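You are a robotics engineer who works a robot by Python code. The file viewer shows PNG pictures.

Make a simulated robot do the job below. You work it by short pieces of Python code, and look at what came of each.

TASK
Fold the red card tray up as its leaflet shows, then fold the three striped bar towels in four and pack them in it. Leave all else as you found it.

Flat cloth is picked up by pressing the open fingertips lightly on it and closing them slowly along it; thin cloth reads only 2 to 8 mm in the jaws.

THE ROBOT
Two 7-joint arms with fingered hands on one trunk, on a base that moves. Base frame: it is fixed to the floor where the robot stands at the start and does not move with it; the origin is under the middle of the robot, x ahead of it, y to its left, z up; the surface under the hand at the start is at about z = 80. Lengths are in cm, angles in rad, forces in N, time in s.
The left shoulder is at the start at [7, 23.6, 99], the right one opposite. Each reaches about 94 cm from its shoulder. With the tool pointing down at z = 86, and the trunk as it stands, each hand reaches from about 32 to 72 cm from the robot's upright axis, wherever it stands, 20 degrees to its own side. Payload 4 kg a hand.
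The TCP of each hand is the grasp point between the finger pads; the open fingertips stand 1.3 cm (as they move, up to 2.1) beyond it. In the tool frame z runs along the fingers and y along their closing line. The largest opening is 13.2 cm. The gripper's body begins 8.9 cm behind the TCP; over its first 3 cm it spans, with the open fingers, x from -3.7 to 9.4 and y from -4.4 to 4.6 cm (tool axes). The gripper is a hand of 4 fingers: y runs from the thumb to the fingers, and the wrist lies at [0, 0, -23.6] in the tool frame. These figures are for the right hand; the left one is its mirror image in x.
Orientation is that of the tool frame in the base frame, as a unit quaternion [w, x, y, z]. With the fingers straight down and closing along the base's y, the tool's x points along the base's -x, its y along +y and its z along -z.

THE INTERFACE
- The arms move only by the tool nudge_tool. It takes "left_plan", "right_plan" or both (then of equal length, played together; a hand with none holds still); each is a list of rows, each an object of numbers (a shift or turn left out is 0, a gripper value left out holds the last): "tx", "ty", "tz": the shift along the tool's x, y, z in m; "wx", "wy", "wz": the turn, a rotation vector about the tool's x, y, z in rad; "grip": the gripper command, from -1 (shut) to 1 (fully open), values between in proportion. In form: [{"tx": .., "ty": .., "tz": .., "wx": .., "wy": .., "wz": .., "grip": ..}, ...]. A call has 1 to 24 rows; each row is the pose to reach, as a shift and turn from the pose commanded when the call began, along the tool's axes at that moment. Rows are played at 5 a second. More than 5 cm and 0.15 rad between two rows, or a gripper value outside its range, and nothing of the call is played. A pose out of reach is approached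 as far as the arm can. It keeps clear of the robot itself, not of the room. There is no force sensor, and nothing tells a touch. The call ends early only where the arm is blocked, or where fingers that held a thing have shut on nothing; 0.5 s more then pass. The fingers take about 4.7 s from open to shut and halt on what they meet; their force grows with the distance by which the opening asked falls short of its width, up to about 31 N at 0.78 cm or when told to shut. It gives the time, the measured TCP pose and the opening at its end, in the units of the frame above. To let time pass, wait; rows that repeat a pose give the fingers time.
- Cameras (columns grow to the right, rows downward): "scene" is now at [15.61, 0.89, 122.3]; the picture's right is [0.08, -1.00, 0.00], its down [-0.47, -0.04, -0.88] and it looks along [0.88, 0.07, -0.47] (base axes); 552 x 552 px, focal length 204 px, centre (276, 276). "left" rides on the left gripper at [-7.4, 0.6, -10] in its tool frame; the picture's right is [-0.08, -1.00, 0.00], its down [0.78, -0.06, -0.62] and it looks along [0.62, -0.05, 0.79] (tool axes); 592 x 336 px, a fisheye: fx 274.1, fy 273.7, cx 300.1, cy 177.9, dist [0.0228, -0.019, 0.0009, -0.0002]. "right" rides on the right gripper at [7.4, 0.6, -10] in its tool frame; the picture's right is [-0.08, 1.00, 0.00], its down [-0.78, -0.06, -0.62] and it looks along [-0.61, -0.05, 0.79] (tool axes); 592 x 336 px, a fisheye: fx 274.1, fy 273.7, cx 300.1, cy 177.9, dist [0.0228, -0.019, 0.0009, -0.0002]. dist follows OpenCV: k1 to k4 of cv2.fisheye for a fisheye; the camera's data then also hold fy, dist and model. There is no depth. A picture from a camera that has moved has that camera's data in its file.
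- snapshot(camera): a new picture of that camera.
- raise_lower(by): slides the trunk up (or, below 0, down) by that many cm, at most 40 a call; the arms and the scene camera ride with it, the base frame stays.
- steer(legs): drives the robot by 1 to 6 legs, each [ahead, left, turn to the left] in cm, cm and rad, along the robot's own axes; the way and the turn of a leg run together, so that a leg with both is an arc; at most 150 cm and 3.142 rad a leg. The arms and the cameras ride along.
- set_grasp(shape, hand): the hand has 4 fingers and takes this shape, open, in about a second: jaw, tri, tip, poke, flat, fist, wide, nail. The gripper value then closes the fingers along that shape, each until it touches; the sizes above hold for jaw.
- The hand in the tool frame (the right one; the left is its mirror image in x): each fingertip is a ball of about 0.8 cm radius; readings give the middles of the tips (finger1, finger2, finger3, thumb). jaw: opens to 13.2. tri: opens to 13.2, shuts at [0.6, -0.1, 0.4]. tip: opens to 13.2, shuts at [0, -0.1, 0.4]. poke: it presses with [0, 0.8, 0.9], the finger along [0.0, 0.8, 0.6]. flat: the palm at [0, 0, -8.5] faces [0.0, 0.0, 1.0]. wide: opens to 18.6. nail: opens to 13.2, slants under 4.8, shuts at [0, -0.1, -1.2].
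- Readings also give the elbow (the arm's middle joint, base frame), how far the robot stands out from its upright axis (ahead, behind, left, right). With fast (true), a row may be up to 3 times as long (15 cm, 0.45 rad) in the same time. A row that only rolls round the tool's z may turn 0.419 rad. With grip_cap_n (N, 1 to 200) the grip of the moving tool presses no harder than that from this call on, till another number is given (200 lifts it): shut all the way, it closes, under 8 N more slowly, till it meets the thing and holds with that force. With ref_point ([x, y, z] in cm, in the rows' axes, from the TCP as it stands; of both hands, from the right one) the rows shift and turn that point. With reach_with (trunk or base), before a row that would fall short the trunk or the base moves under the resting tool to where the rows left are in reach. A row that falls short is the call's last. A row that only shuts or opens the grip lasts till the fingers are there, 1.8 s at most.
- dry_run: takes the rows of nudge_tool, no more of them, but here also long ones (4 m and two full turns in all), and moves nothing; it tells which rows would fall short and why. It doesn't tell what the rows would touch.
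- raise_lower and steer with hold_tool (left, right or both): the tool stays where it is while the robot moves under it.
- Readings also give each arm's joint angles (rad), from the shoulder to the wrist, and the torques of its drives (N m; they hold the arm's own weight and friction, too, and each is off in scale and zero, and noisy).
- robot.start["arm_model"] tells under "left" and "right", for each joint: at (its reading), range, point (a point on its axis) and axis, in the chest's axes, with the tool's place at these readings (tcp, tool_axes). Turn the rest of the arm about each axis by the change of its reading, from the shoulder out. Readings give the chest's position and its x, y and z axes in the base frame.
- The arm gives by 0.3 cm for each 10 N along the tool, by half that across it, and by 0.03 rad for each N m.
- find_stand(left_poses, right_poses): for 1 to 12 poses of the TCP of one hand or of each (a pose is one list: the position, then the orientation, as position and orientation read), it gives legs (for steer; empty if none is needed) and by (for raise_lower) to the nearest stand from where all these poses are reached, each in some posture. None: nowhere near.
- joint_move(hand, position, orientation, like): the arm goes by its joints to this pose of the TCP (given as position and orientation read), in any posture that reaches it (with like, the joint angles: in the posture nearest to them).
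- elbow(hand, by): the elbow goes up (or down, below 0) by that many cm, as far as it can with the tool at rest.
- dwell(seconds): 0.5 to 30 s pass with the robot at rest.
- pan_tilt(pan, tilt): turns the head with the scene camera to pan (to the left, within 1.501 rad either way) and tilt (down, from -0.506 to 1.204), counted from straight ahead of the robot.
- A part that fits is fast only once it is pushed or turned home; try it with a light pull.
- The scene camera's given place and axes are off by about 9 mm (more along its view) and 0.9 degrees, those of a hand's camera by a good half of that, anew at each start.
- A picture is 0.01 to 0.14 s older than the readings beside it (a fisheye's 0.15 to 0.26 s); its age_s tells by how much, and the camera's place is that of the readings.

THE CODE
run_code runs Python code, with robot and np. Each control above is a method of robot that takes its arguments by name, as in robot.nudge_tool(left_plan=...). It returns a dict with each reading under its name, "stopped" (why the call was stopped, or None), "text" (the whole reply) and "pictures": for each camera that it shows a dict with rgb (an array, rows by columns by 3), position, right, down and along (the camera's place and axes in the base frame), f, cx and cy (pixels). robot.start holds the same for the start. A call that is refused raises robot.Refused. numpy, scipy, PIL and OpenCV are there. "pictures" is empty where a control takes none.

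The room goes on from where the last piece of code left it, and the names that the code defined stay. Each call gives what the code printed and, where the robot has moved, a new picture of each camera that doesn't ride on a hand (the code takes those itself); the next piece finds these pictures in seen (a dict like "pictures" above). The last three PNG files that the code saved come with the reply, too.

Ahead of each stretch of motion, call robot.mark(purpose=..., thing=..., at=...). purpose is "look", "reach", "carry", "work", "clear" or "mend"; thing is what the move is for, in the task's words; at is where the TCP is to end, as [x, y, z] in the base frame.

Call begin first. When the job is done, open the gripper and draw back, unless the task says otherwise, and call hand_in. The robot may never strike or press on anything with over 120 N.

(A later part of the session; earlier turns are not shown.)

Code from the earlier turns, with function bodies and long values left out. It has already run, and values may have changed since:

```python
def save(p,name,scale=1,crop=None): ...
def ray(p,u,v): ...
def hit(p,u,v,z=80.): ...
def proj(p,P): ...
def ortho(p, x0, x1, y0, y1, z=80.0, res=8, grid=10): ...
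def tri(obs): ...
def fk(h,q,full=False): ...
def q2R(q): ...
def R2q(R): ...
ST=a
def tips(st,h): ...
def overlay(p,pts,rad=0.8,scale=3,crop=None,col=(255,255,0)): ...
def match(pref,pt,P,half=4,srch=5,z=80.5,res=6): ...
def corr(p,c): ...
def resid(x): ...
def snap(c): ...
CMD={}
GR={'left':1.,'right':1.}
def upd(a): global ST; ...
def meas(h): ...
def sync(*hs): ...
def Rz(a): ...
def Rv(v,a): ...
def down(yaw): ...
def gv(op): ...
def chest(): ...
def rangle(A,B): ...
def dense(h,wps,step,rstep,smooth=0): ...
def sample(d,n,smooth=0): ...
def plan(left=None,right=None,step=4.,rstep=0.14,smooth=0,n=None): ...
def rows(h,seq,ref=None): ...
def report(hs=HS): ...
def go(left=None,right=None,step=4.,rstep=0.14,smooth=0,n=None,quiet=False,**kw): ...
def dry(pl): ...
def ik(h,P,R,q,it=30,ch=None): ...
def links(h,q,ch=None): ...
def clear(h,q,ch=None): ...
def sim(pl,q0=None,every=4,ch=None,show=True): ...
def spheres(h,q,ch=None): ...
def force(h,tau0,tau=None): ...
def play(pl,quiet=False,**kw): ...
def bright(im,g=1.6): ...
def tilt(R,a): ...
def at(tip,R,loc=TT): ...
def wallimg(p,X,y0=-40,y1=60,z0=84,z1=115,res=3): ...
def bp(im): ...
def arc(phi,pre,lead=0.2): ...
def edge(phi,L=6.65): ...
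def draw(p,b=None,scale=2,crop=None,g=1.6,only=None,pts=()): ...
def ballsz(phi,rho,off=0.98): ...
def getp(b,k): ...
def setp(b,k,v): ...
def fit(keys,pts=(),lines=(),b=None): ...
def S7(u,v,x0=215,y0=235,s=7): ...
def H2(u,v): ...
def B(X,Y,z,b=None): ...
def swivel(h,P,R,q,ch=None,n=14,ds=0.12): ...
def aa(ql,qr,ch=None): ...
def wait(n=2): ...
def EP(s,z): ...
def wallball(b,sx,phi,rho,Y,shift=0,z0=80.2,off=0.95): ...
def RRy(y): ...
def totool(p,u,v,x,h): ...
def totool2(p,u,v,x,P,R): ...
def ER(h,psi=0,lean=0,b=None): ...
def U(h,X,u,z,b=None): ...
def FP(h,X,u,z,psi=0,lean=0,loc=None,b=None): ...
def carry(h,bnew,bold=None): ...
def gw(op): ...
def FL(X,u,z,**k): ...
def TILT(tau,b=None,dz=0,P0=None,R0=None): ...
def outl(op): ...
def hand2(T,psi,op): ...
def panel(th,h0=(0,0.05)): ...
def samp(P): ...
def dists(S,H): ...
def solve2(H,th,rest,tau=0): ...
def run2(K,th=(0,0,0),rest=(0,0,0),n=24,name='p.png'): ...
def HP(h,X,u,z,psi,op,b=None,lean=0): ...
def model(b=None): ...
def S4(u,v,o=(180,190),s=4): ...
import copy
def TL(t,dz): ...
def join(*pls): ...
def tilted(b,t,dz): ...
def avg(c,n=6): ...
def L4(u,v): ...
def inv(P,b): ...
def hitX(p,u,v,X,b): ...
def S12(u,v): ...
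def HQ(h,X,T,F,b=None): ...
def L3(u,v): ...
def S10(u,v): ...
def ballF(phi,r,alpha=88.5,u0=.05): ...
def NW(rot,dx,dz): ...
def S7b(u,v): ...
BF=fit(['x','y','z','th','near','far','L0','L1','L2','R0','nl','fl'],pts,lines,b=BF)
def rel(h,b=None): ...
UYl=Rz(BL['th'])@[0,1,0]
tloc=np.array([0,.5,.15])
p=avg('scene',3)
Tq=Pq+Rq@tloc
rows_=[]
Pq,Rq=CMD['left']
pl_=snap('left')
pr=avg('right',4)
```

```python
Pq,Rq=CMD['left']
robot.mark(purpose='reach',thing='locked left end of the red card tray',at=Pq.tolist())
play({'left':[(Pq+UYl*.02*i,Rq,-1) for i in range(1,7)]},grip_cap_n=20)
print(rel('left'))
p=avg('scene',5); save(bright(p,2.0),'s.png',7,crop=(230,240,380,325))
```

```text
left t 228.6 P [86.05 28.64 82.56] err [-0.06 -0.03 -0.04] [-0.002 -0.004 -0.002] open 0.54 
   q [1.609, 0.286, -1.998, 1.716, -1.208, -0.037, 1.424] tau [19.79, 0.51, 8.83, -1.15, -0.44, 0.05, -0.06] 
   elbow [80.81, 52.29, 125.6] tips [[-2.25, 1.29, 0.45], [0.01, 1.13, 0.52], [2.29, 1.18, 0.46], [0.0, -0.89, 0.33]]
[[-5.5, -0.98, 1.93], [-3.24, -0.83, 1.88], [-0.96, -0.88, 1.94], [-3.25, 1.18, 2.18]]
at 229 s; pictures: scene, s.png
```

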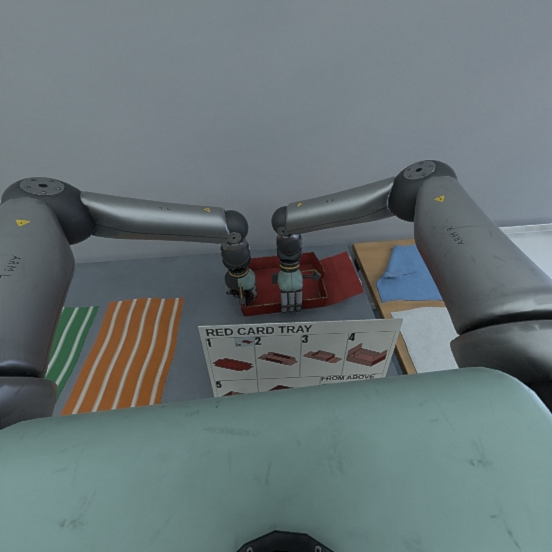

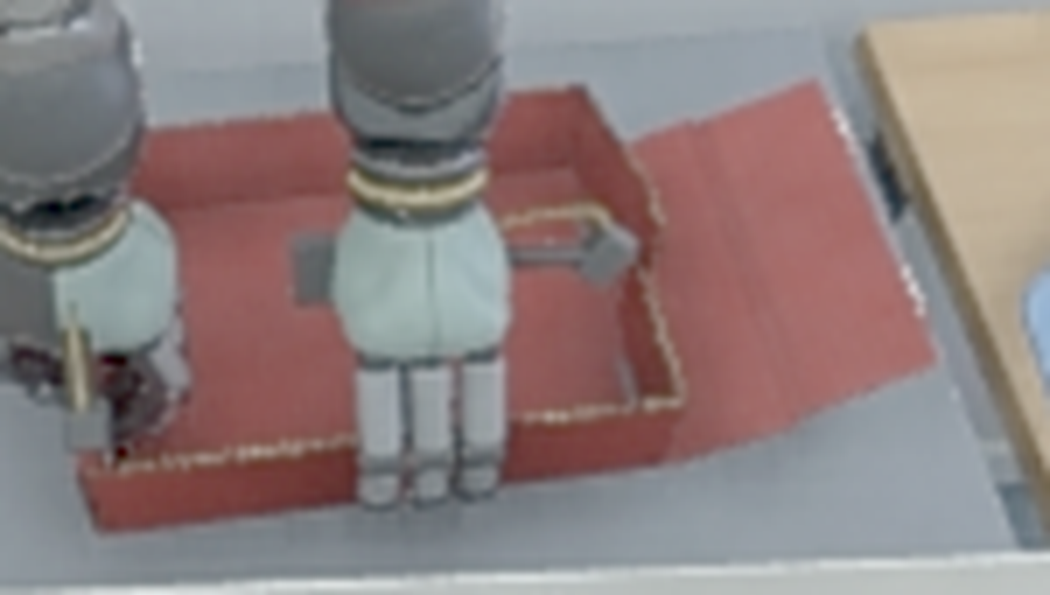

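```python
BF.update(near=88,far=85,nr=82,fr=78,R=[34,0,0],L=[90,90,90],nl=90,fl=90,z=80.2)
pts=[(p,'far',2,*S7b(584,86)),(p,'base',1,*S7b(573,168)),(p,'base',3,*S7b(100,530)),(p,'base',2,*S7b(668,461)),(p,'near',2,*S7b(682,405)),(p,'near',1,*S7b(86,469)),
 (p,'R2',1,*S7b(815,78)),(p,'R2',2,*S7b(937,360))]
BF=fit(['x','y','th','near','far','R0'],pts,b=BF)
save(draw(p,BF,7,crop=(230,240,380,325)),'s.png')
BX=copy.deepcopy(BF); BX['y']+=0.15; BX['z']=80.15
def HP(h,X,u,z,psi,op,b=None,lean=0):
    R=ER(h,psi,lean,b); loc=np.array([0,outl(op)[4][0],.4])
    return U(h,X,u,z,b)-R@loc,R,(gw(op) if ST[h+'_shape']=='wide' else gv(op))
XR=-2.5
Pr,Rr=CMD['right']
Pn,Rn_,_=NW(12,.9,0)
Wr=[(Pr,Rr,gw(1.6)),(Pn+[0,0,2.5],Rn_,gw(3)),(Pn+[0.3,-1.5,8.5],Rz(-.25)@NW(0,0,0)[1],gw(4)),(B(-5,-20,92.5),Rz(.55)@ER('right',15),gw(4.5)),HP('right',XR,19,7,35,4.5)]
pl=plan(right=Wr,step=3.6,smooth=1); q=sim(pl,every=3)
K=[(19,2.6,35,4.5),(17,2.5,38,4.5),(14.5,2.5,48,4.8),(12.5,2.7,58,5.2),(9.5,3.2,68,5.8),(6,4.2,72,6.2),(3.2,5,71,6.2),(1.1,5.4,66,6.0)]
_=run2(K,th=(34,0,0),rest=(34,0,0))
```

```text
{'x': 88.565, 'y': 14.527, 'th': -0.051, 'near': 90.84, 'far': 89.092, 'R0': 26.786} res [ 0.9 -0.2 -0.  -1.1 -0.2  0.3 -1.1  0.3  0.9 -0.8 -0.9  0.4  0.2 -0.4  0.2  0.3]
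2 right [ 1.64  0.28 -2.09  1.63 -1.16  0.41 -0.25] e0.000 elbow [ 76.  -9. 126.] clr [13.  17.9  9.7]
5 right [ 1.78  0.44 -2.    2.02 -1.18  0.07  0.17] e0.000 elbow [ 74. -14. 131.] clr [10.9 25.1 16.2]
8 right [ 1.82  0.69 -2.    2.02 -1.2   0.16  0.3 ] e0.000 elbow [ 69. -21. 131.] clr [11.4 22.5 18.6]
11 right [ 1.83  0.92 -2.02  1.86 -1.21  0.32  0.32] e0.000 elbow [ 63. -27. 130.] clr [14.2 18.6 19.1]
14 right [ 1.75  1.11 -2.03  1.65 -1.12  0.5   0.3 ] e0.000 elbow [ 58. -30. 127.] clr [17.8 17.7 16.5]
16 right [ 1.67  1.19 -2.02  1.48 -1.02  0.65  0.34] e0.000 elbow [ 56. -31. 126.] clr [17.9 18.4 14.3]
rows 17 min leaflet/wall/table {'right': [10.2, 15.2, 8.0]} arm-arm 3.6 ikerr 0.000
(17, 2.5, 38, 4.5, 0) th [36.  3.  2.] tip [12.   6.3] edge [11.   8.9] gaps [ 0.1 -0.   2.6  7.8  7.9 10.1  7.7] low 1.6
(14.5, 2.5, 48, 4.8, 0) th [40.  7.  6.] tip [10.   7.3] edge [ 9.7 10.3] gaps [ 0.1 -0.   2.5  7.6  8.1 10.2  7.5] low 1.6
(12.5, 2.7, 58, 5.2, 0) th [42. 10.  9.] tip [8.7 8.5] edge [ 8.7 11. ] gaps [ 0.1 -0.   2.9  6.4  7.5 10.3  7.9] low 1.8
(9.5, 3.2, 68, 5.8, 0) th [49. 17. 14.] tip [ 6.6 10.2] edge [ 6.  12.3] gaps [-0.   1.1  4.   4.4  5.9  9.2  8.9] low 2.3
(6, 4.2, 72, 6.2, 0) th [54. 28. 25.] tip [ 3.4 11.7] edge [ 2.2 12.6] gaps [-0.   2.1  5.3  1.5  3.1  6.4  9.7] low 3.3
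(3.2, 5, 71, 6.2, 0) th [66. 29. 26.] tip [ 0.5 12.5] edge [-0.7 12.7] gaps [-0.   2.4  5.5 -0.   1.5  4.8  8.5] low 4.1
(1.1, 5.4, 66, 6.0, 0) th [88. 19. 17.] tip [-2.1 12.4] edge [-3.7 13. ] gaps [-0.   2.3  5.5 -0.1  1.8  5.1  8.8] low 4.5
at 229 s; pictures: s.png, p.png
```

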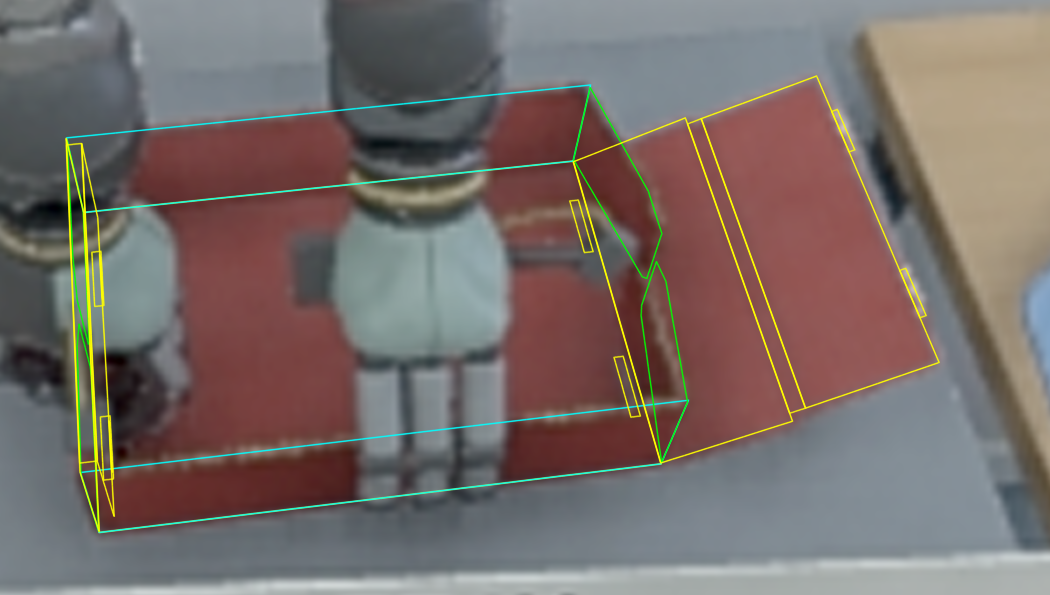

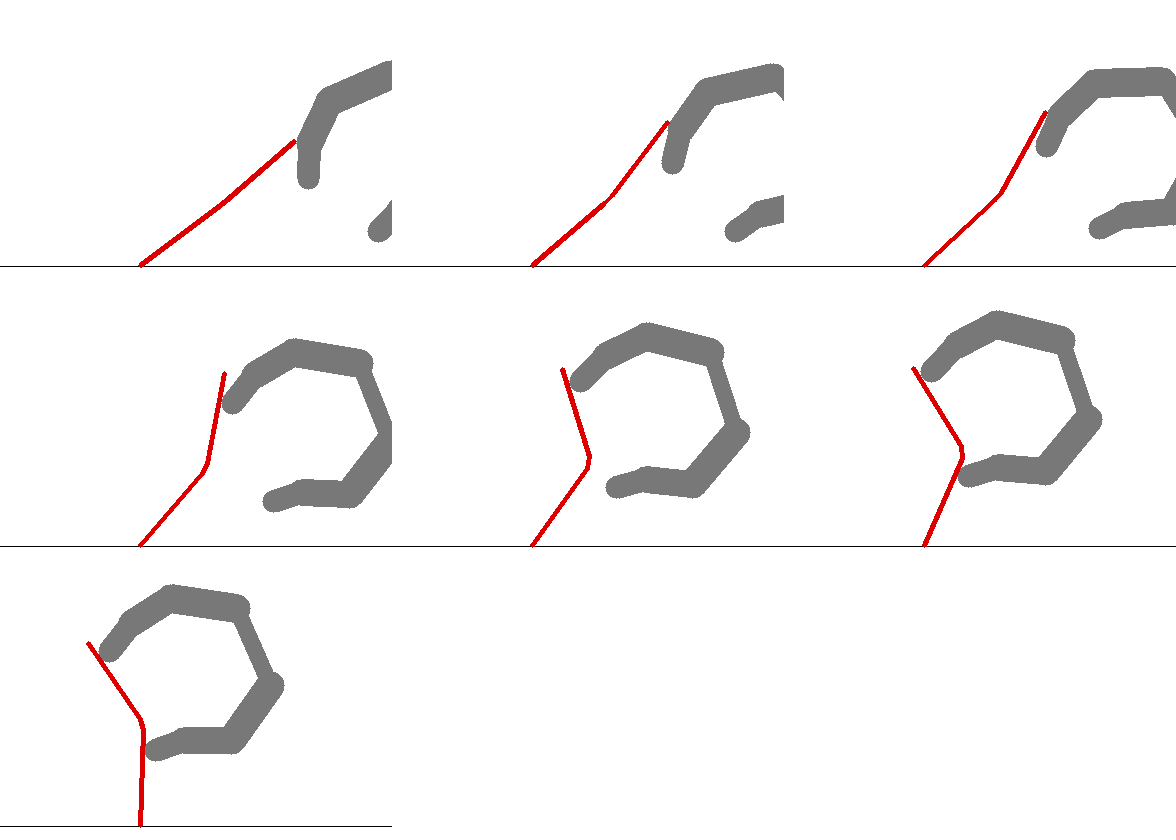

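```python
K=[(17.5,2.2,62,1.8),(14.5,2.3,62,1.8),(12.5,2.8,64,3.5),(10,3.3,68,5.3),(6,4.1,71,6.0),(3.2,4.8,70,6.1),(1.1,5.3,66,6.0)]
_=run2(K,th=(27,0,0),rest=(30,0,0))
Wr=[(Pr,Rr,gw(1.8)),(Pn+[0,0,2.5],Rn_,gw(2.2)),(Pn+[0.3,-2.5,8.5],Rz(-.25)@NW(0,0,0)[1],gw(2.2)),(B(-5,-22,92),Rz(.55)@ER('right',25),gw(1.8)),HP('right',XR,18,7.5,55,1.8)]
pl=plan(right=Wr,step=3.6,smooth=1); q=sim(pl,every=4)
pl2=plan(right=Wr+[HP('right',XR,*k) for k in K],step=3.6,smooth=1); q=sim(pl2,show=False)
robot.mark(purpose='reach',thing='right end panel of the red card tray',at=HP('right',XR,*K[0])[0].tolist())
play(pl)
BX.update(near=86,far=86,nr=76,fr=76)
p=avg('scene',4); pr=avg('right',2)
save(draw(p,BX,7,crop=(230,240,380,325)),'s.png'); save(draw(pr,BX,2),'r.png')
```

```text
(14.5, 2.3, 62, 1.8, 0) th [30.  0.  0.] tip [12.7  5.4] edge [12.3  7.1] gaps [0.  0.5 3.6 4.3 5.  7.9 8.4] low 1.4
(12.5, 2.8, 64, 3.5, 0) th [37.  8.  7.] tip [10.1  7.5] edge [10.1  9.8] gaps [ 0.  -0.   3.   5.3  6.4  9.2  7.9] low 1.9
(10, 3.3, 68, 5.3, 0) th [46. 16. 14.] tip [7.3 9.8] edge [ 6.8 11.9] gaps [-0.   0.8  3.8  4.4  6.   9.3  8.7] low 2.4
(6, 4.1, 71, 6.0, 0) th [51. 32. 28.] tip [ 3.4 11.4] edge [ 2.  12.2] gaps [-0.   2.1  5.3  1.1  2.7  6.1  9.5] low 3.2
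(3.2, 4.8, 70, 6.1, 0) th [66. 31. 27.] tip [ 0.4 12.1] edge [-0.9 12.5] gaps [-0.   2.4  5.5 -0.   1.5  4.8  8.3] low 3.9
(1.1, 5.3, 66, 6.0, 0) th [88. 20. 18.] tip [-2.1 12.3] edge [-3.8 13. ] gaps [-0.   2.3  5.5 -0.1  1.8  5.1  8.7] low 4.4
3 right [ 1.67  0.32 -2.07  1.74 -1.15  0.3  -0.18] e0.000 elbow [ 76. -10. 127.] clr [13.6 19.8 10.9]
7 right [ 1.82  0.59 -2.    2.06 -1.19  0.11  0.24] e0.000 elbow [ 71. -18. 132.] clr [10.6 24.4 18.1]
11 right [ 1.81  0.91 -2.03  1.81 -1.19  0.41  0.16] e0.000 elbow [ 64. -26. 130.] clr [15.  17.7 18.2]
15 right [ 1.69  1.08 -2.04  1.47 -1.11  0.77  0.1 ] e0.000 elbow [ 59. -30. 126.] clr [17.2 16.1 15.3]
18 right [ 1.49  1.13 -1.99  1.19 -0.96  1.1   0.16] e0.000 elbow [ 57. -31. 123.] clr [16.4 18.2 11.4]
rows 19 min leaflet/wall/table {'right': [10.1, 15.2, 8.0]} arm-arm 3.7 ikerr 0.000
rows 28 min leaflet/wall/table {'right': [10.1, 15.2, 5.2]} arm-arm 3.7 ikerr 0.000
right t 234.2 P [ 84.33 -16.68  89.35] err [-0.13 -0.02 -0.01] [0.001 0.001 0.002] open 2.05 
   q [1.494, 1.15, -1.983, 1.22, -0.965, 1.084, 0.164] tau [16.5, 2.76, 9.75, -0.09, 0.14, 0.72, 0.11] 
   elbow [56.7, -30.81, 123.01] tips [[2.35, 1.74, 0.5], [0.07, 1.75, 0.51], [-2.24, 1.72, 0.49], [-0.02, -1.93, 0.29]]
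at 234 s; pictures: scene, p.png, s.png, r.png
```

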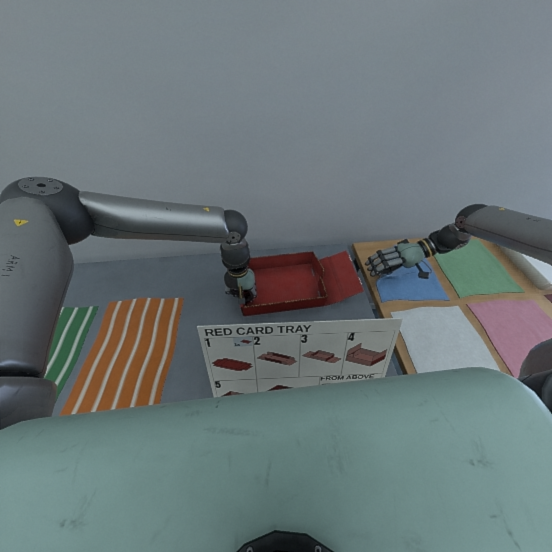

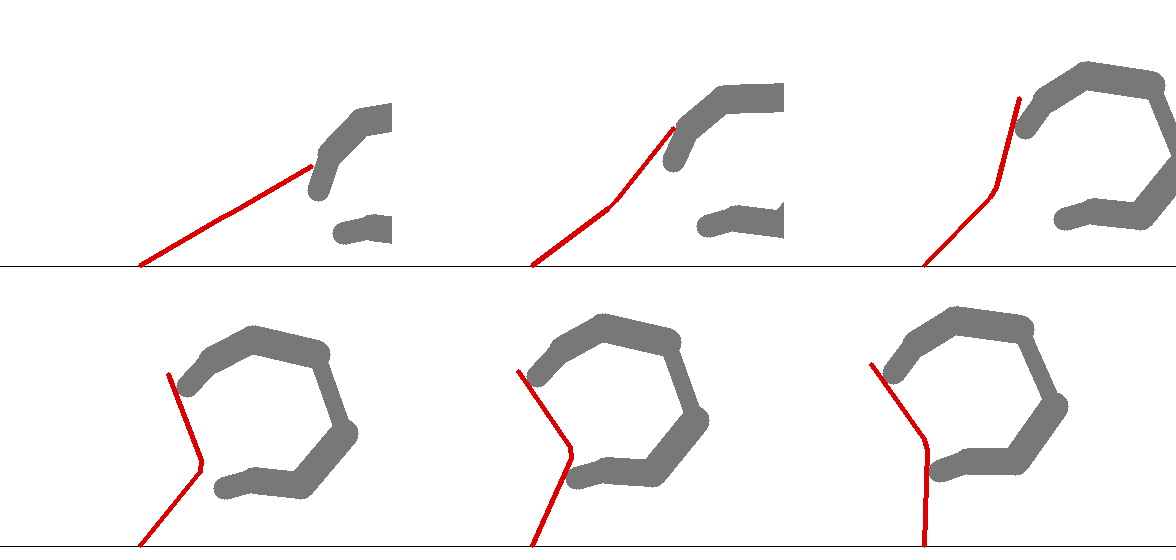

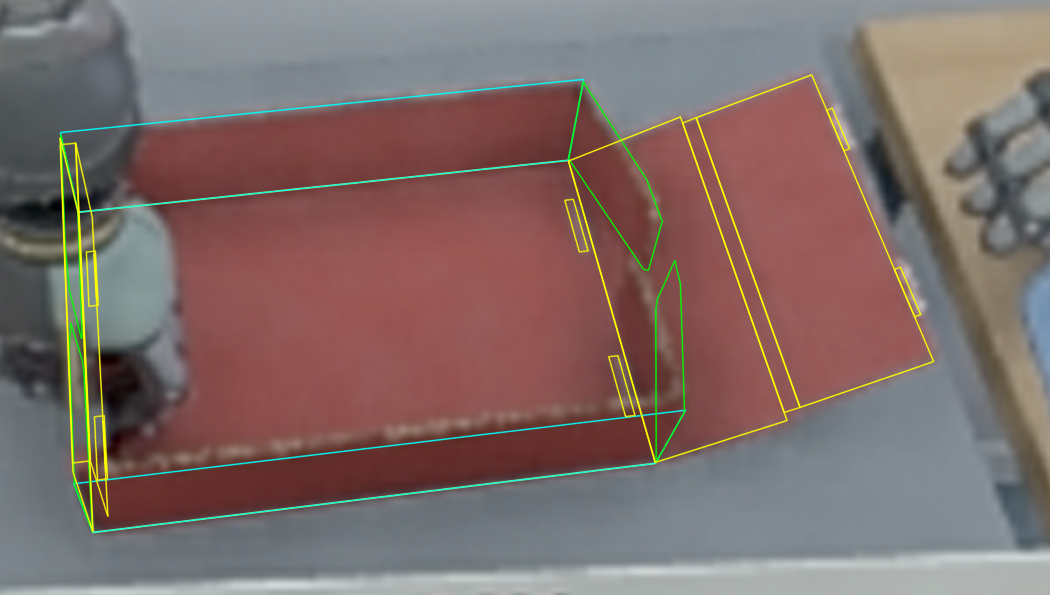

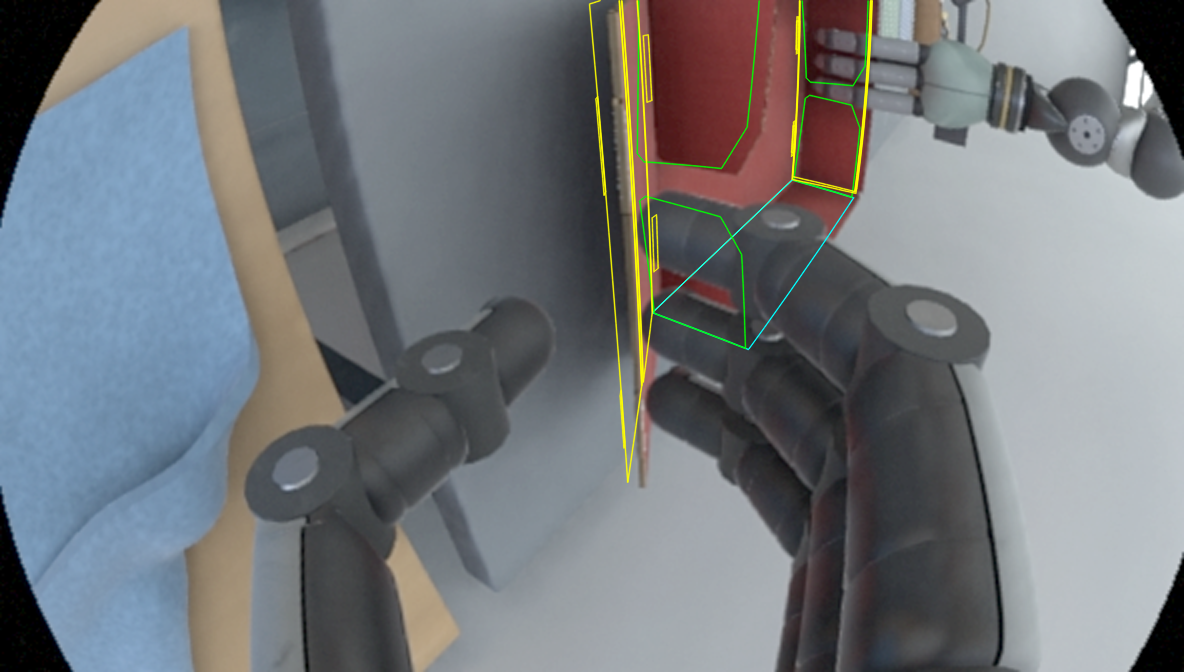

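```python
K=[(16.5,3.3,57,2.0),(14.7,2.6,59,2.0),(12.5,2.9,64,3.5),(10,3.3,68,5.3),(7.5,3.8,70,5.8)]
robot.mark(purpose='work',thing='right end wall of the red card tray',at=HP('right',XR,1.1,5.3,66,6)[0].tolist())
Pq,Rq=CMD['left']; tl=np.array([0,.1,.4]); Rl=tilt(Rq,np.radians(5))
go(right=[HP('right',XR,*k) for k in K],left=[(Pq+Rq@tl-Rl@tl+[0,0,-.1],Rl,-1)],step=2,rstep=.1)
BX.update(near=89,far=87,nr=86,fr=84,R=[55,22,19])
p=avg('scene',4); pr=avg('right',2)
print(rel('right',BX))
save(draw(p,BX,7,crop=(230,240,380,325),only=['R','base']),'s.png'); save(draw(pr,BX,2,only=['R','base']),'r.png')
```

```text
left t 237.2 P [86.03 28.57 82.52] err [-0.07 -0.07  0.01] [-0.003 -0.001 -0.002] open 0.59 
   q [1.634, 0.201, -2.039, 1.667, -1.251, 0.0, 1.459] tau [18.7, 0.54, 8.28, -1.55, -0.15, -0.14, -0.09] 
   elbow [81.1, 49.31, 126.2] tips [[-2.32, 1.29, 0.41], [0.01, 1.26, 0.29], [2.26, 1.12, 0.46], [-0.09, -1.0, 0.43]]
right t 237.2 P [84.88 -5.95 87.53] err [-0.13  0.04 -0.09] [ 0.002 -0.003 -0.   ] open 5.84 
   q [1.098, 1.114, -1.621, 1.332, -0.691, 1.101, 0.386] tau [15.92, 7.11, 10.32, 1.87, 0.62, 0.99, 0.05] 
   elbow [56.21, -30.0, 117.09] tips [[2.29, 3.79, 0.51], [0.08, 3.65, 0.54], [-2.3, 3.55, 0.55], [0.06, -3.87, 0.29]]
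[[-4.93, 4.77, 10.81], [-2.72, 4.79, 10.68], [-0.34, 4.81, 10.59], [-2.68, 7.58, 3.69]]
at 237 s; pictures: scene, s.png, r.png
```

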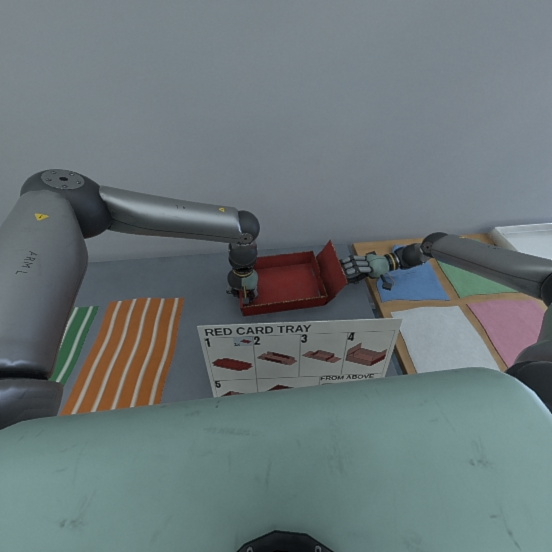

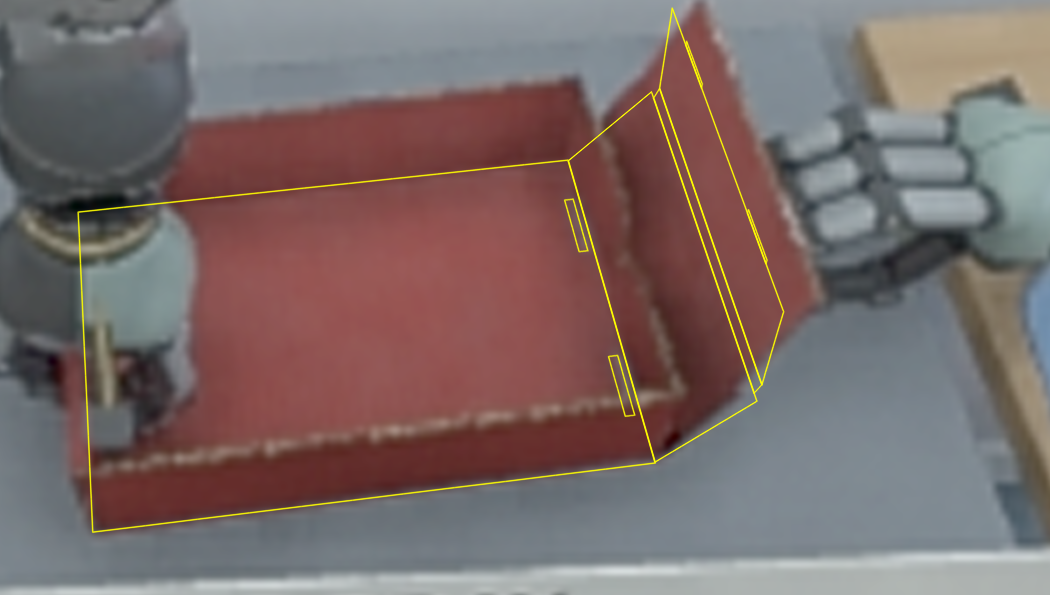

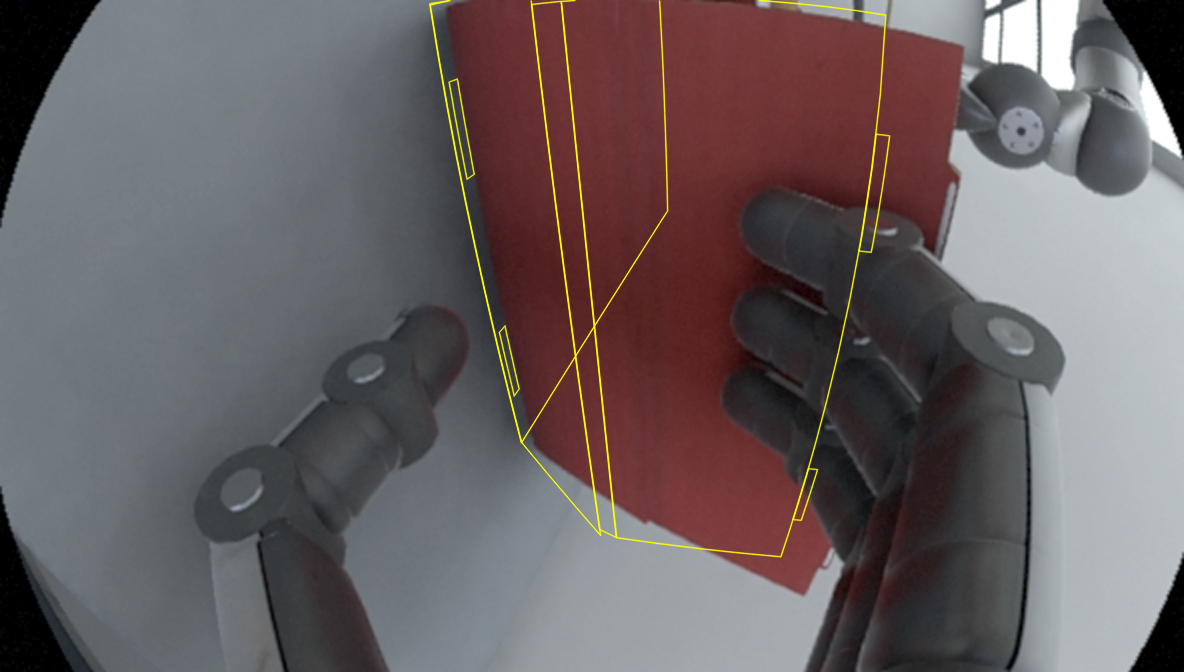

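```python
W=[HP('right',XR,4.6,4.6,70,5.8)]+[HQ('right',XR,(2.4,5.0),(-0.1,12.0)),HQ('right',XR,(1.2,5.1),ballF(122,4.8,89))]+[HQ('right',XR,(1.2,zt),ballF(ph,r,89)) for ph,r,zt in ((137,4.7,5.0),(152,4.6,4.9),(167,4.5,4.8),(182,4.4,4.6))]
Pq,Rq=CMD['left']
pl=plan(right=W,step=1.4,rstep=.09); N=len(pl['right']); pl['left']=[(Pq+[0,0,-.3*min(1,(i+1)/3)],Rq,-1) for i in range(N)]
q=sim(pl,show=False)
play(pl)
BX.update(near=89,far=87,nr=90,fr=90,R=[90,48,44])
p=avg('scene',4); pr=avg('right',2)
print(rel('right',BX),ballF(182,4.4,89))
save(draw(p,BX,7,crop=(230,240,380,325),only=['R','base']),'s.png'); save(draw(pr,BX,2,only=['R']),'r.png')
```

```text
rows 12 min leaflet/wall/table {'right': [12.4, 18.5, 7.3], 'left': [8.1, 20.2, 9.3]} arm-arm 21.2 ikerr 0.000
right t 240.1 P [85.26  2.25 87.  ] err [-0.16  0.08  0.09] [ 0.001 -0.004 -0.   ] open 5.3 
   q [1.347, 1.03, -1.625, 1.812, -0.977, 0.237, 0.75] tau [15.3, 2.81, 10.32, 2.05, 0.54, 0.3, 0.0] 
   elbow [60.29, -28.69, 120.81] tips [[2.31, 3.39, 0.46], [-0.01, 3.35, 0.49], [-2.27, 3.36, 0.57], [0.04, -3.72, 0.34]]
left t 240.1 P [86.06 28.61 82.49] err [-0.04 -0.03  0.28] [-0.003 -0.001 -0.002] open 0.58 
   q [1.63, 0.199, -2.04, 1.662, -1.251, -0.002, 1.457] tau [17.5, -0.2, 6.84, -1.22, 0.2, -0.1, -0.02] 
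   elbow [81.09, 49.19, 126.21] tips [[-2.32, 1.29, 0.41], [0.03, 1.15, 0.4], [2.26, 1.12, 0.46], [0.04, -1.12, 0.37]]
[[-4.98, -4.79, 8.29], [-2.66, -4.77, 8.26], [-0.4, -4.82, 8.2], [-2.7, 1.31, 4.64]] [-4.83152554  8.20554762]
at 240 s; pictures: scene, s.png, r.png
```

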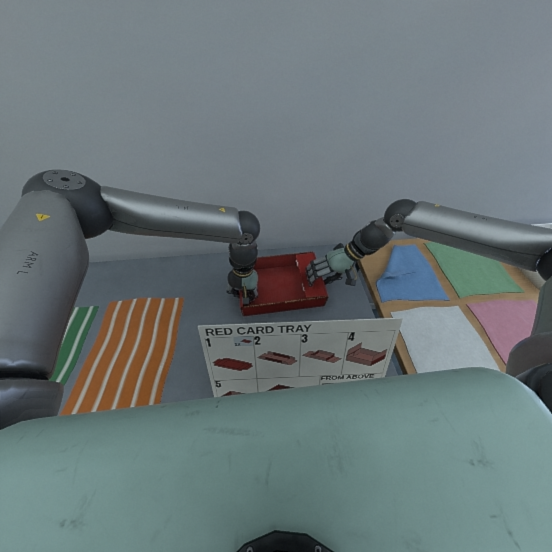

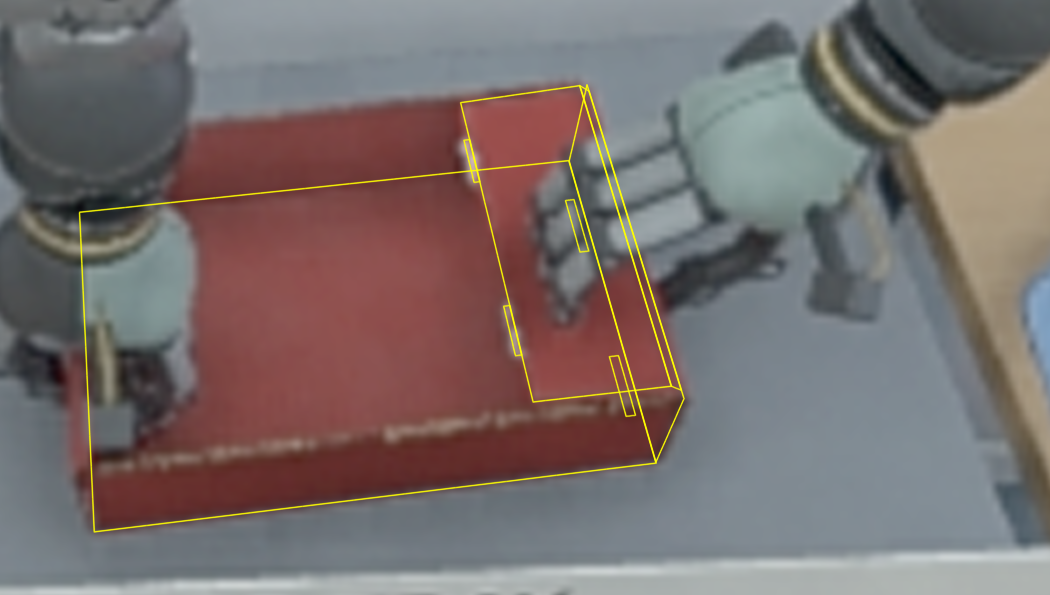

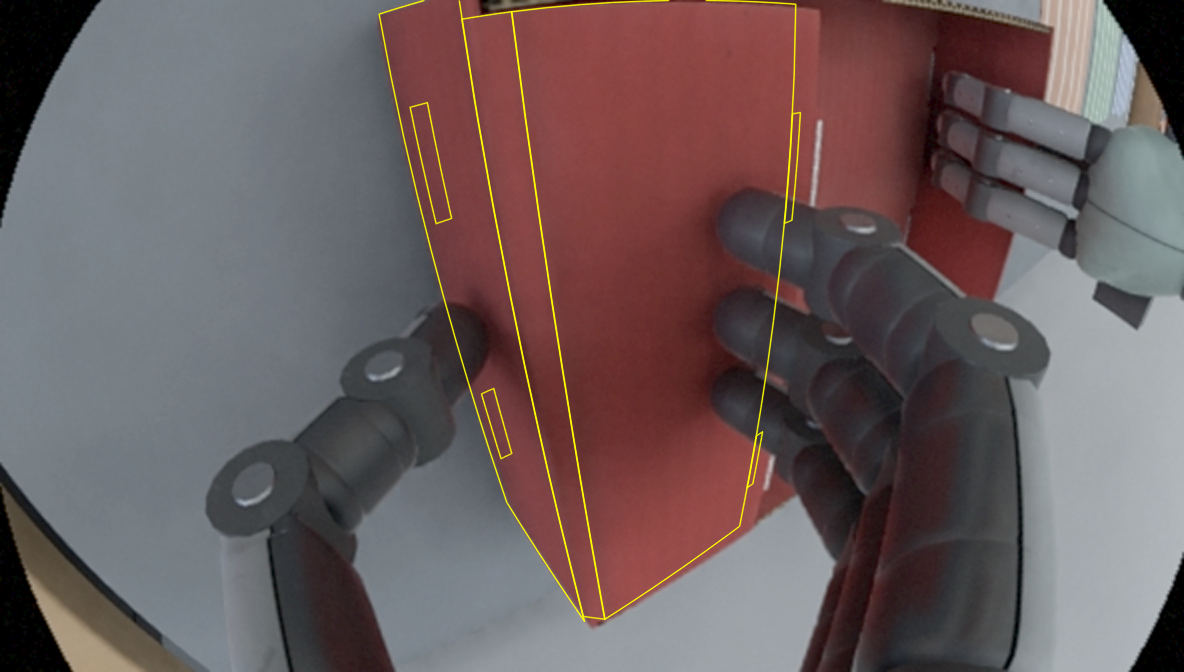

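```python
robot.mark(purpose='work',thing='right inner wall of the red card tray',at=HQ('right',XR,(1.1,3.2),ballF(270,3.9,90))[0].tolist())
W=[HQ('right',XR,(1.15,zt),ballF(ph,r,89)) for ph,r,zt in ((197,4.3,4.3),(212,4.2,3.9),(227,4.1,3.5),(240,4.05,3.3))]
go(right=W,step=.8,rstep=.08,grip_cap_n=26)
BX.update(R=[90,78,72])
pr=avg('right',2)
print(rel('right',BX),ballF(240,4.05,89),(GR['right']+1)*9.3)
save(draw(pr,BX,2,only=['R']),'r.png')
```

```text
right t 241.6 P [85.31  1.9  84.39] err [-0.09  0.19  0.18] [ 0.003 -0.008  0.004] open 4.21 
   q [1.428, 0.819, -1.695, 1.822, -1.222, -0.056, 0.946] tau [17.89, 3.46, 8.84, 1.27, -0.56, -0.34, 0.12] 
   elbow [66.31, -24.29, 121.4] tips [[2.33, 2.89, 0.55], [-0.01, 2.92, 0.55], [-2.26, 2.93, 0.5], [0.01, -2.8, 0.19]]
[[-4.94, -4.26, 4.24], [-2.6, -4.29, 4.27], [-0.35, -4.31, 4.34], [-2.59, 1.4, 3.61]] [-3.44907951  4.03034453] 2.9067086538618767
at 243 s; pictures: scene, r.png
```

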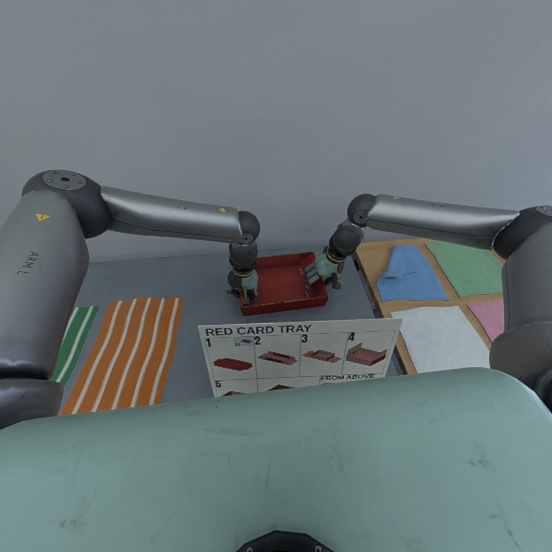

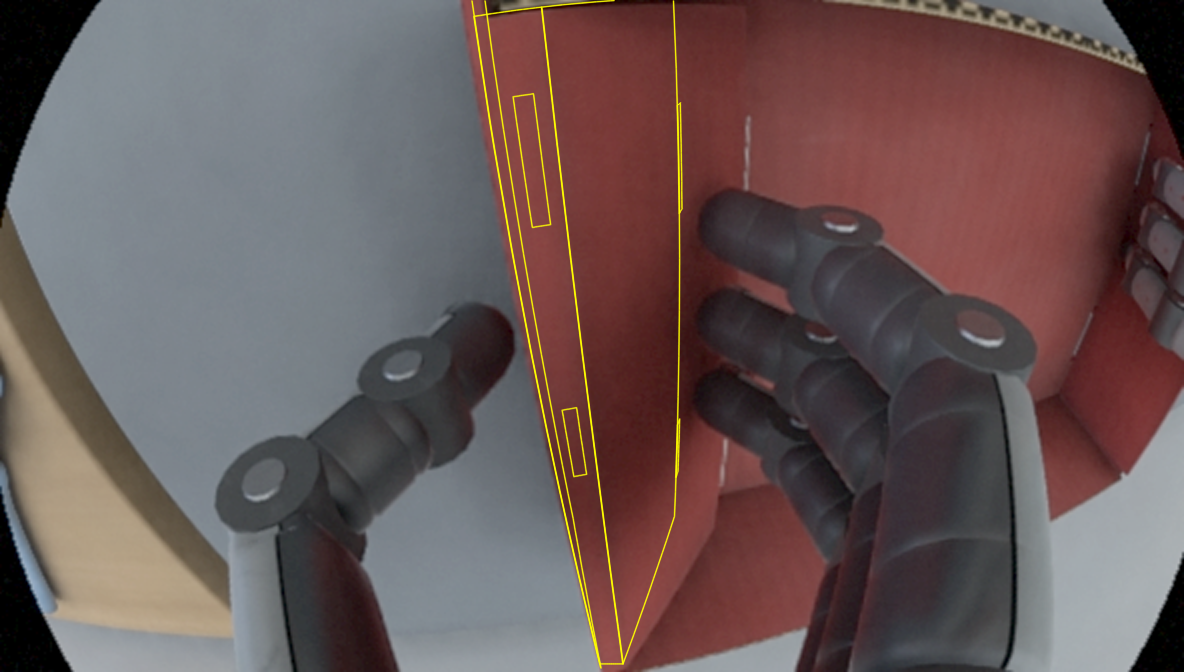

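```python
Rq=CMD['right'][1]; fl_=np.array([0,2.92,.55])
W=[(U('right',XR,u,z)-Rq@fl_,Rq,gw(4.2)) for u,z in ((-3.5,3.6),(-2.8,3.25),(-2.0,3.3),(-1.0,3.5))]
go(right=W,step=.45); report(['left'])
BX.update(R=[90,88,90])
pr=avg('right',2); pl_=avg('left',4); p=avg('scene',3)
print(rel('right',BX))
save(draw(pr,BX,2,only=['R']),'r.png'); save(bright(pl_,1.8),'l.png',5,crop=(0,60,120,300)); save(bright(p,2.0),'s.png',7,crop=(230,240,380,325))
```

```text
right t 246.8 P [85.16 -0.86 83.62] err [-0.08  0.54 -0.01] [ 0.005 -0.008  0.008] open 4.37 
   q [1.414, 0.874, -1.7, 1.808, -1.206, -0.049, 0.871] tau [19.11, 7.51, 8.42, -1.02, -2.38, -1.64, 0.1] 
   elbow [64.81, -25.6, 121.3] tips [[2.26, 3.27, 0.64], [0.03, 3.22, 0.61], [-2.25, 3.18, 0.63], [0.08, -3.0, 0.26]]
left t 246.8 P [86.08 28.13 82.5 ] err [-0.02 -0.51  0.29] [-0.013 -0.    -0.004] open 0.62 
   q [1.63, 0.195, -2.035, 1.663, -1.244, -0.002, 1.459] tau [17.3, 3.1, 1.87, -1.38, -3.19, -0.16, -0.07] 
   elbow [81.11, 49.1, 126.19] tips [[-2.29, 1.4, 0.43], [0.04, 1.29, 0.54], [2.31, 1.26, 0.47], [0.06, -0.9, 0.33]]
[[-4.9, -1.87, 3.46], [-2.66, -1.84, 3.5], [-0.38, -1.82, 3.49], [-2.66, 4.35, 2.73]]
at 247 s; pictures: scene, r.png, l.png, s.png
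```

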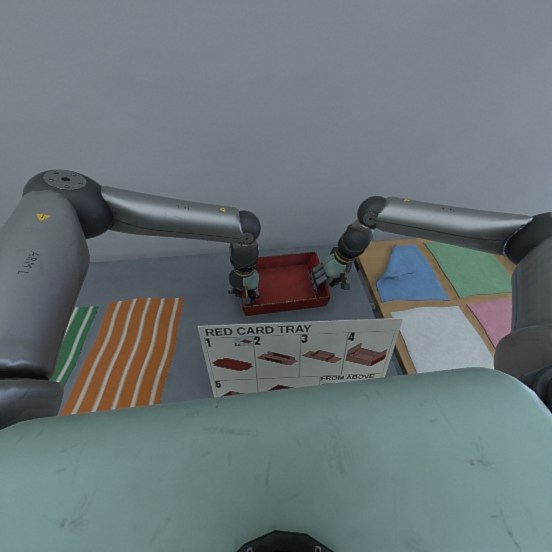

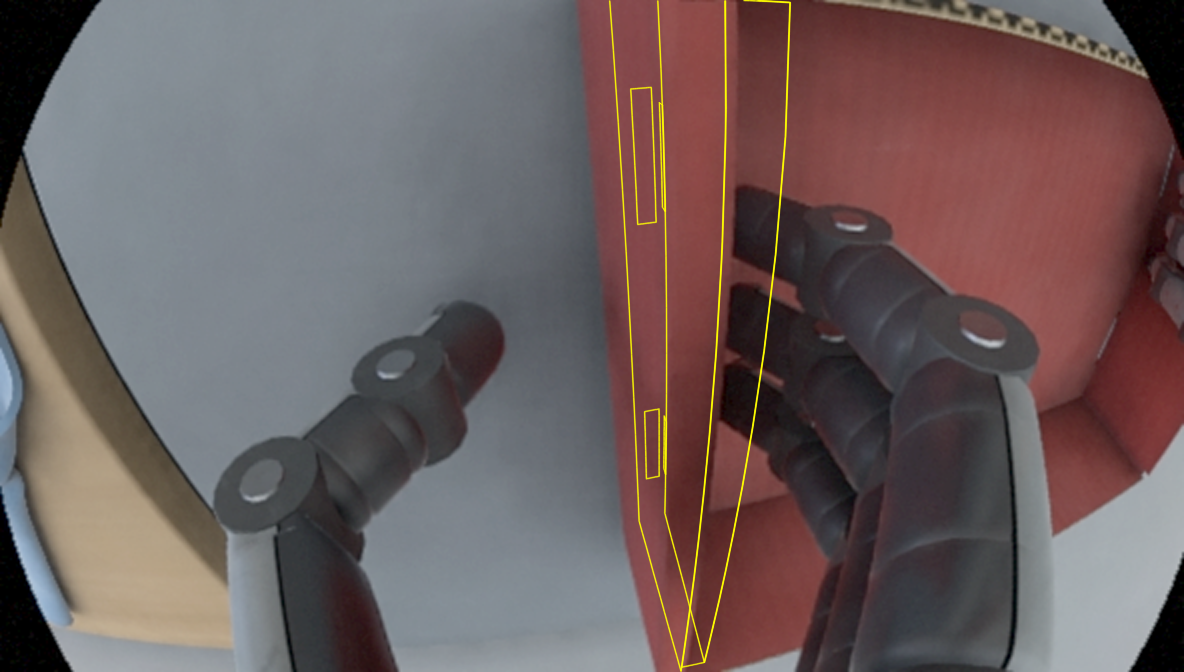

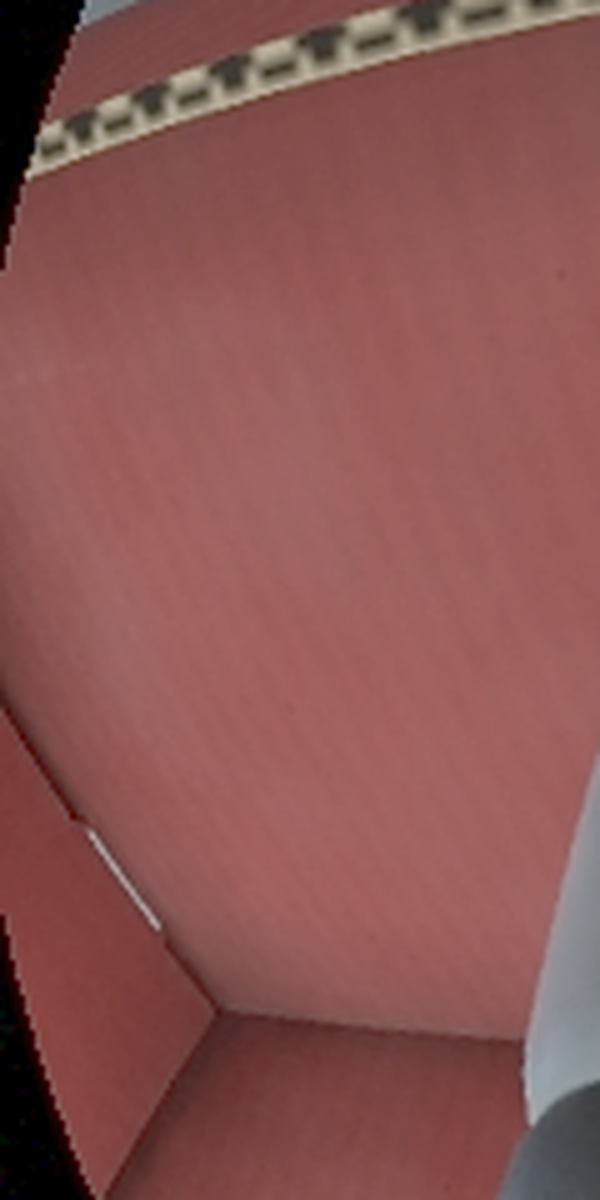

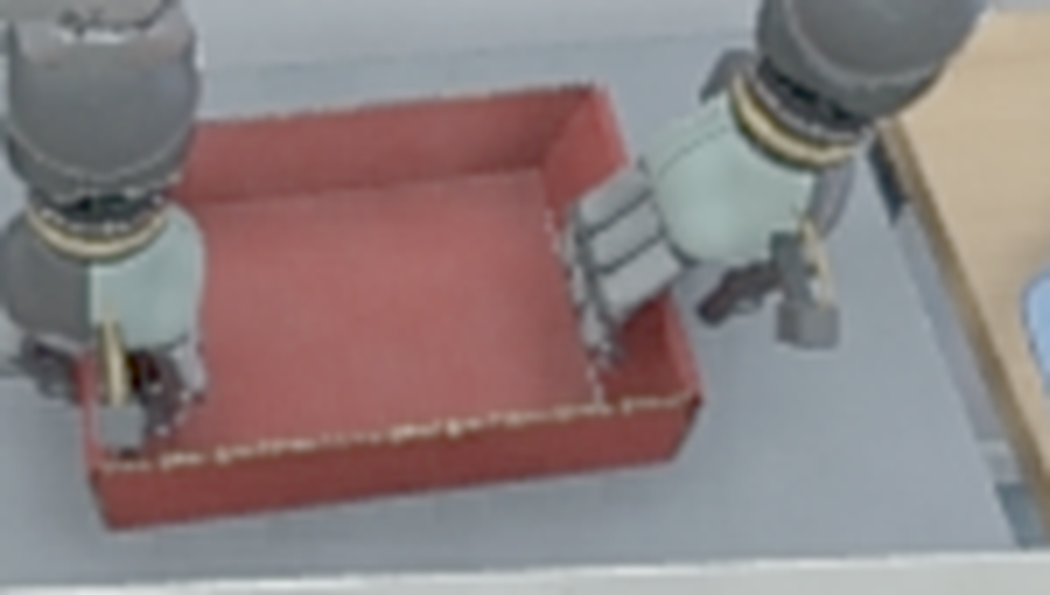

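```python
Pq,Rq=CMD['right']; UYr=Rz(BX['th'])@[0,1,0]
print(inv(Pq,BX)*[1,-1,1]-[0,14.25,80.1])
R1=tilt(Rq,np.radians(7))
r1=[(Pq+UYr*1.2*i/6+[0,0,-.1*i/6],tilt(Rq,np.radians(7*i/6)),-1) for i in range(1,7)]+[(Pq+UYr*1.2+[0,0,-.1],R1,-1)]*2
play({'right':r1},grip_cap_n=26); print(rel('right',BX))
Pq,Rq=CMD['right']; tloc=np.array([0,-.5,.1]); Tq=Pq+Rq@tloc
r2=[]
for i in range(1,9):
    R=tilt(Rq,-np.radians(2.6*i)); r2.append((Tq-UYr*.05*i+[0,0,.02*i]-R@tloc,R,-1))
play({'right':r2}); report(['left'])
pr=avg('right',2); pl_=avg('left',4); p=avg('scene',3)
print(rel('right',BX))
save(bright(pr,1.6),'r.png',2); save(bright(pl_,1.8),'l.png',8,crop=(0,200,80,290)); save(bright(p,2.0),'s.png',7,crop=(230,240,380,325))
```

```text
[-2.5         1.97115899  3.53338044]
right t 248.9 P [85.19 -0.11 83.54] err [-0.11  0.09  0.01] [ 0.001 -0.001 -0.001] open 2.66 
   q [1.477, 0.761, -1.777, 1.799, -1.276, -0.101, 0.997] tau [18.17, 3.11, 9.21, 1.18, -0.55, -0.22, 0.05] 
   elbow [67.79, -22.9, 122.39] tips [[2.31, 3.44, 0.54], [0.03, 3.37, 0.54], [-2.29, 3.43, 0.5], [0.0, -0.85, 0.26]]
[[-4.92, -2.78, 3.09], [-2.64, -2.7, 3.08], [-0.32, -2.76, 3.13], [-2.62, 1.52, 3.13]]
right t 251.1 P [85.22 -0.59 83.8 ] err [-0.06  0.08 -0.06] [-0.001 -0.004  0.001] open 1.64 
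   q [1.368, 0.993, -1.695, 1.775, -1.023, 0.138, 0.735] tau [18.15, 3.94, 11.55, 1.96, 0.66, 0.31, 0.04] 
   elbow [61.4, -27.98, 120.9] tips [[2.28, 2.45, 0.46], [-0.03, 2.45, 0.43], [-2.35, 2.49, 0.47], [0.01, 0.21, -0.05]]
left t 251.1 P [86.1  28.45 82.53] err [-0.   -0.19  0.32] [-0.007 -0.002 -0.002] open 0.5 
   q [1.63, 0.201, -2.039, 1.663, -1.246, -0.003, 1.457] tau [16.79, 0.94, 5.86, -1.07, -0.64, 0.02, -0.05] 
   elbow [81.09, 49.31, 126.32] tips [[-2.3, 1.36, 0.43], [-0.03, 1.13, 0.49], [2.31, 1.26, 0.47], [-0.05, -0.97, 0.41]]
[[-4.85, -1.26, 4.26], [-2.54, -1.25, 4.3], [-0.22, -1.3, 4.28], [-2.57, 1.0, 3.83]]
at 251 s; pictures: scene, r.png, l.png, s.png
```

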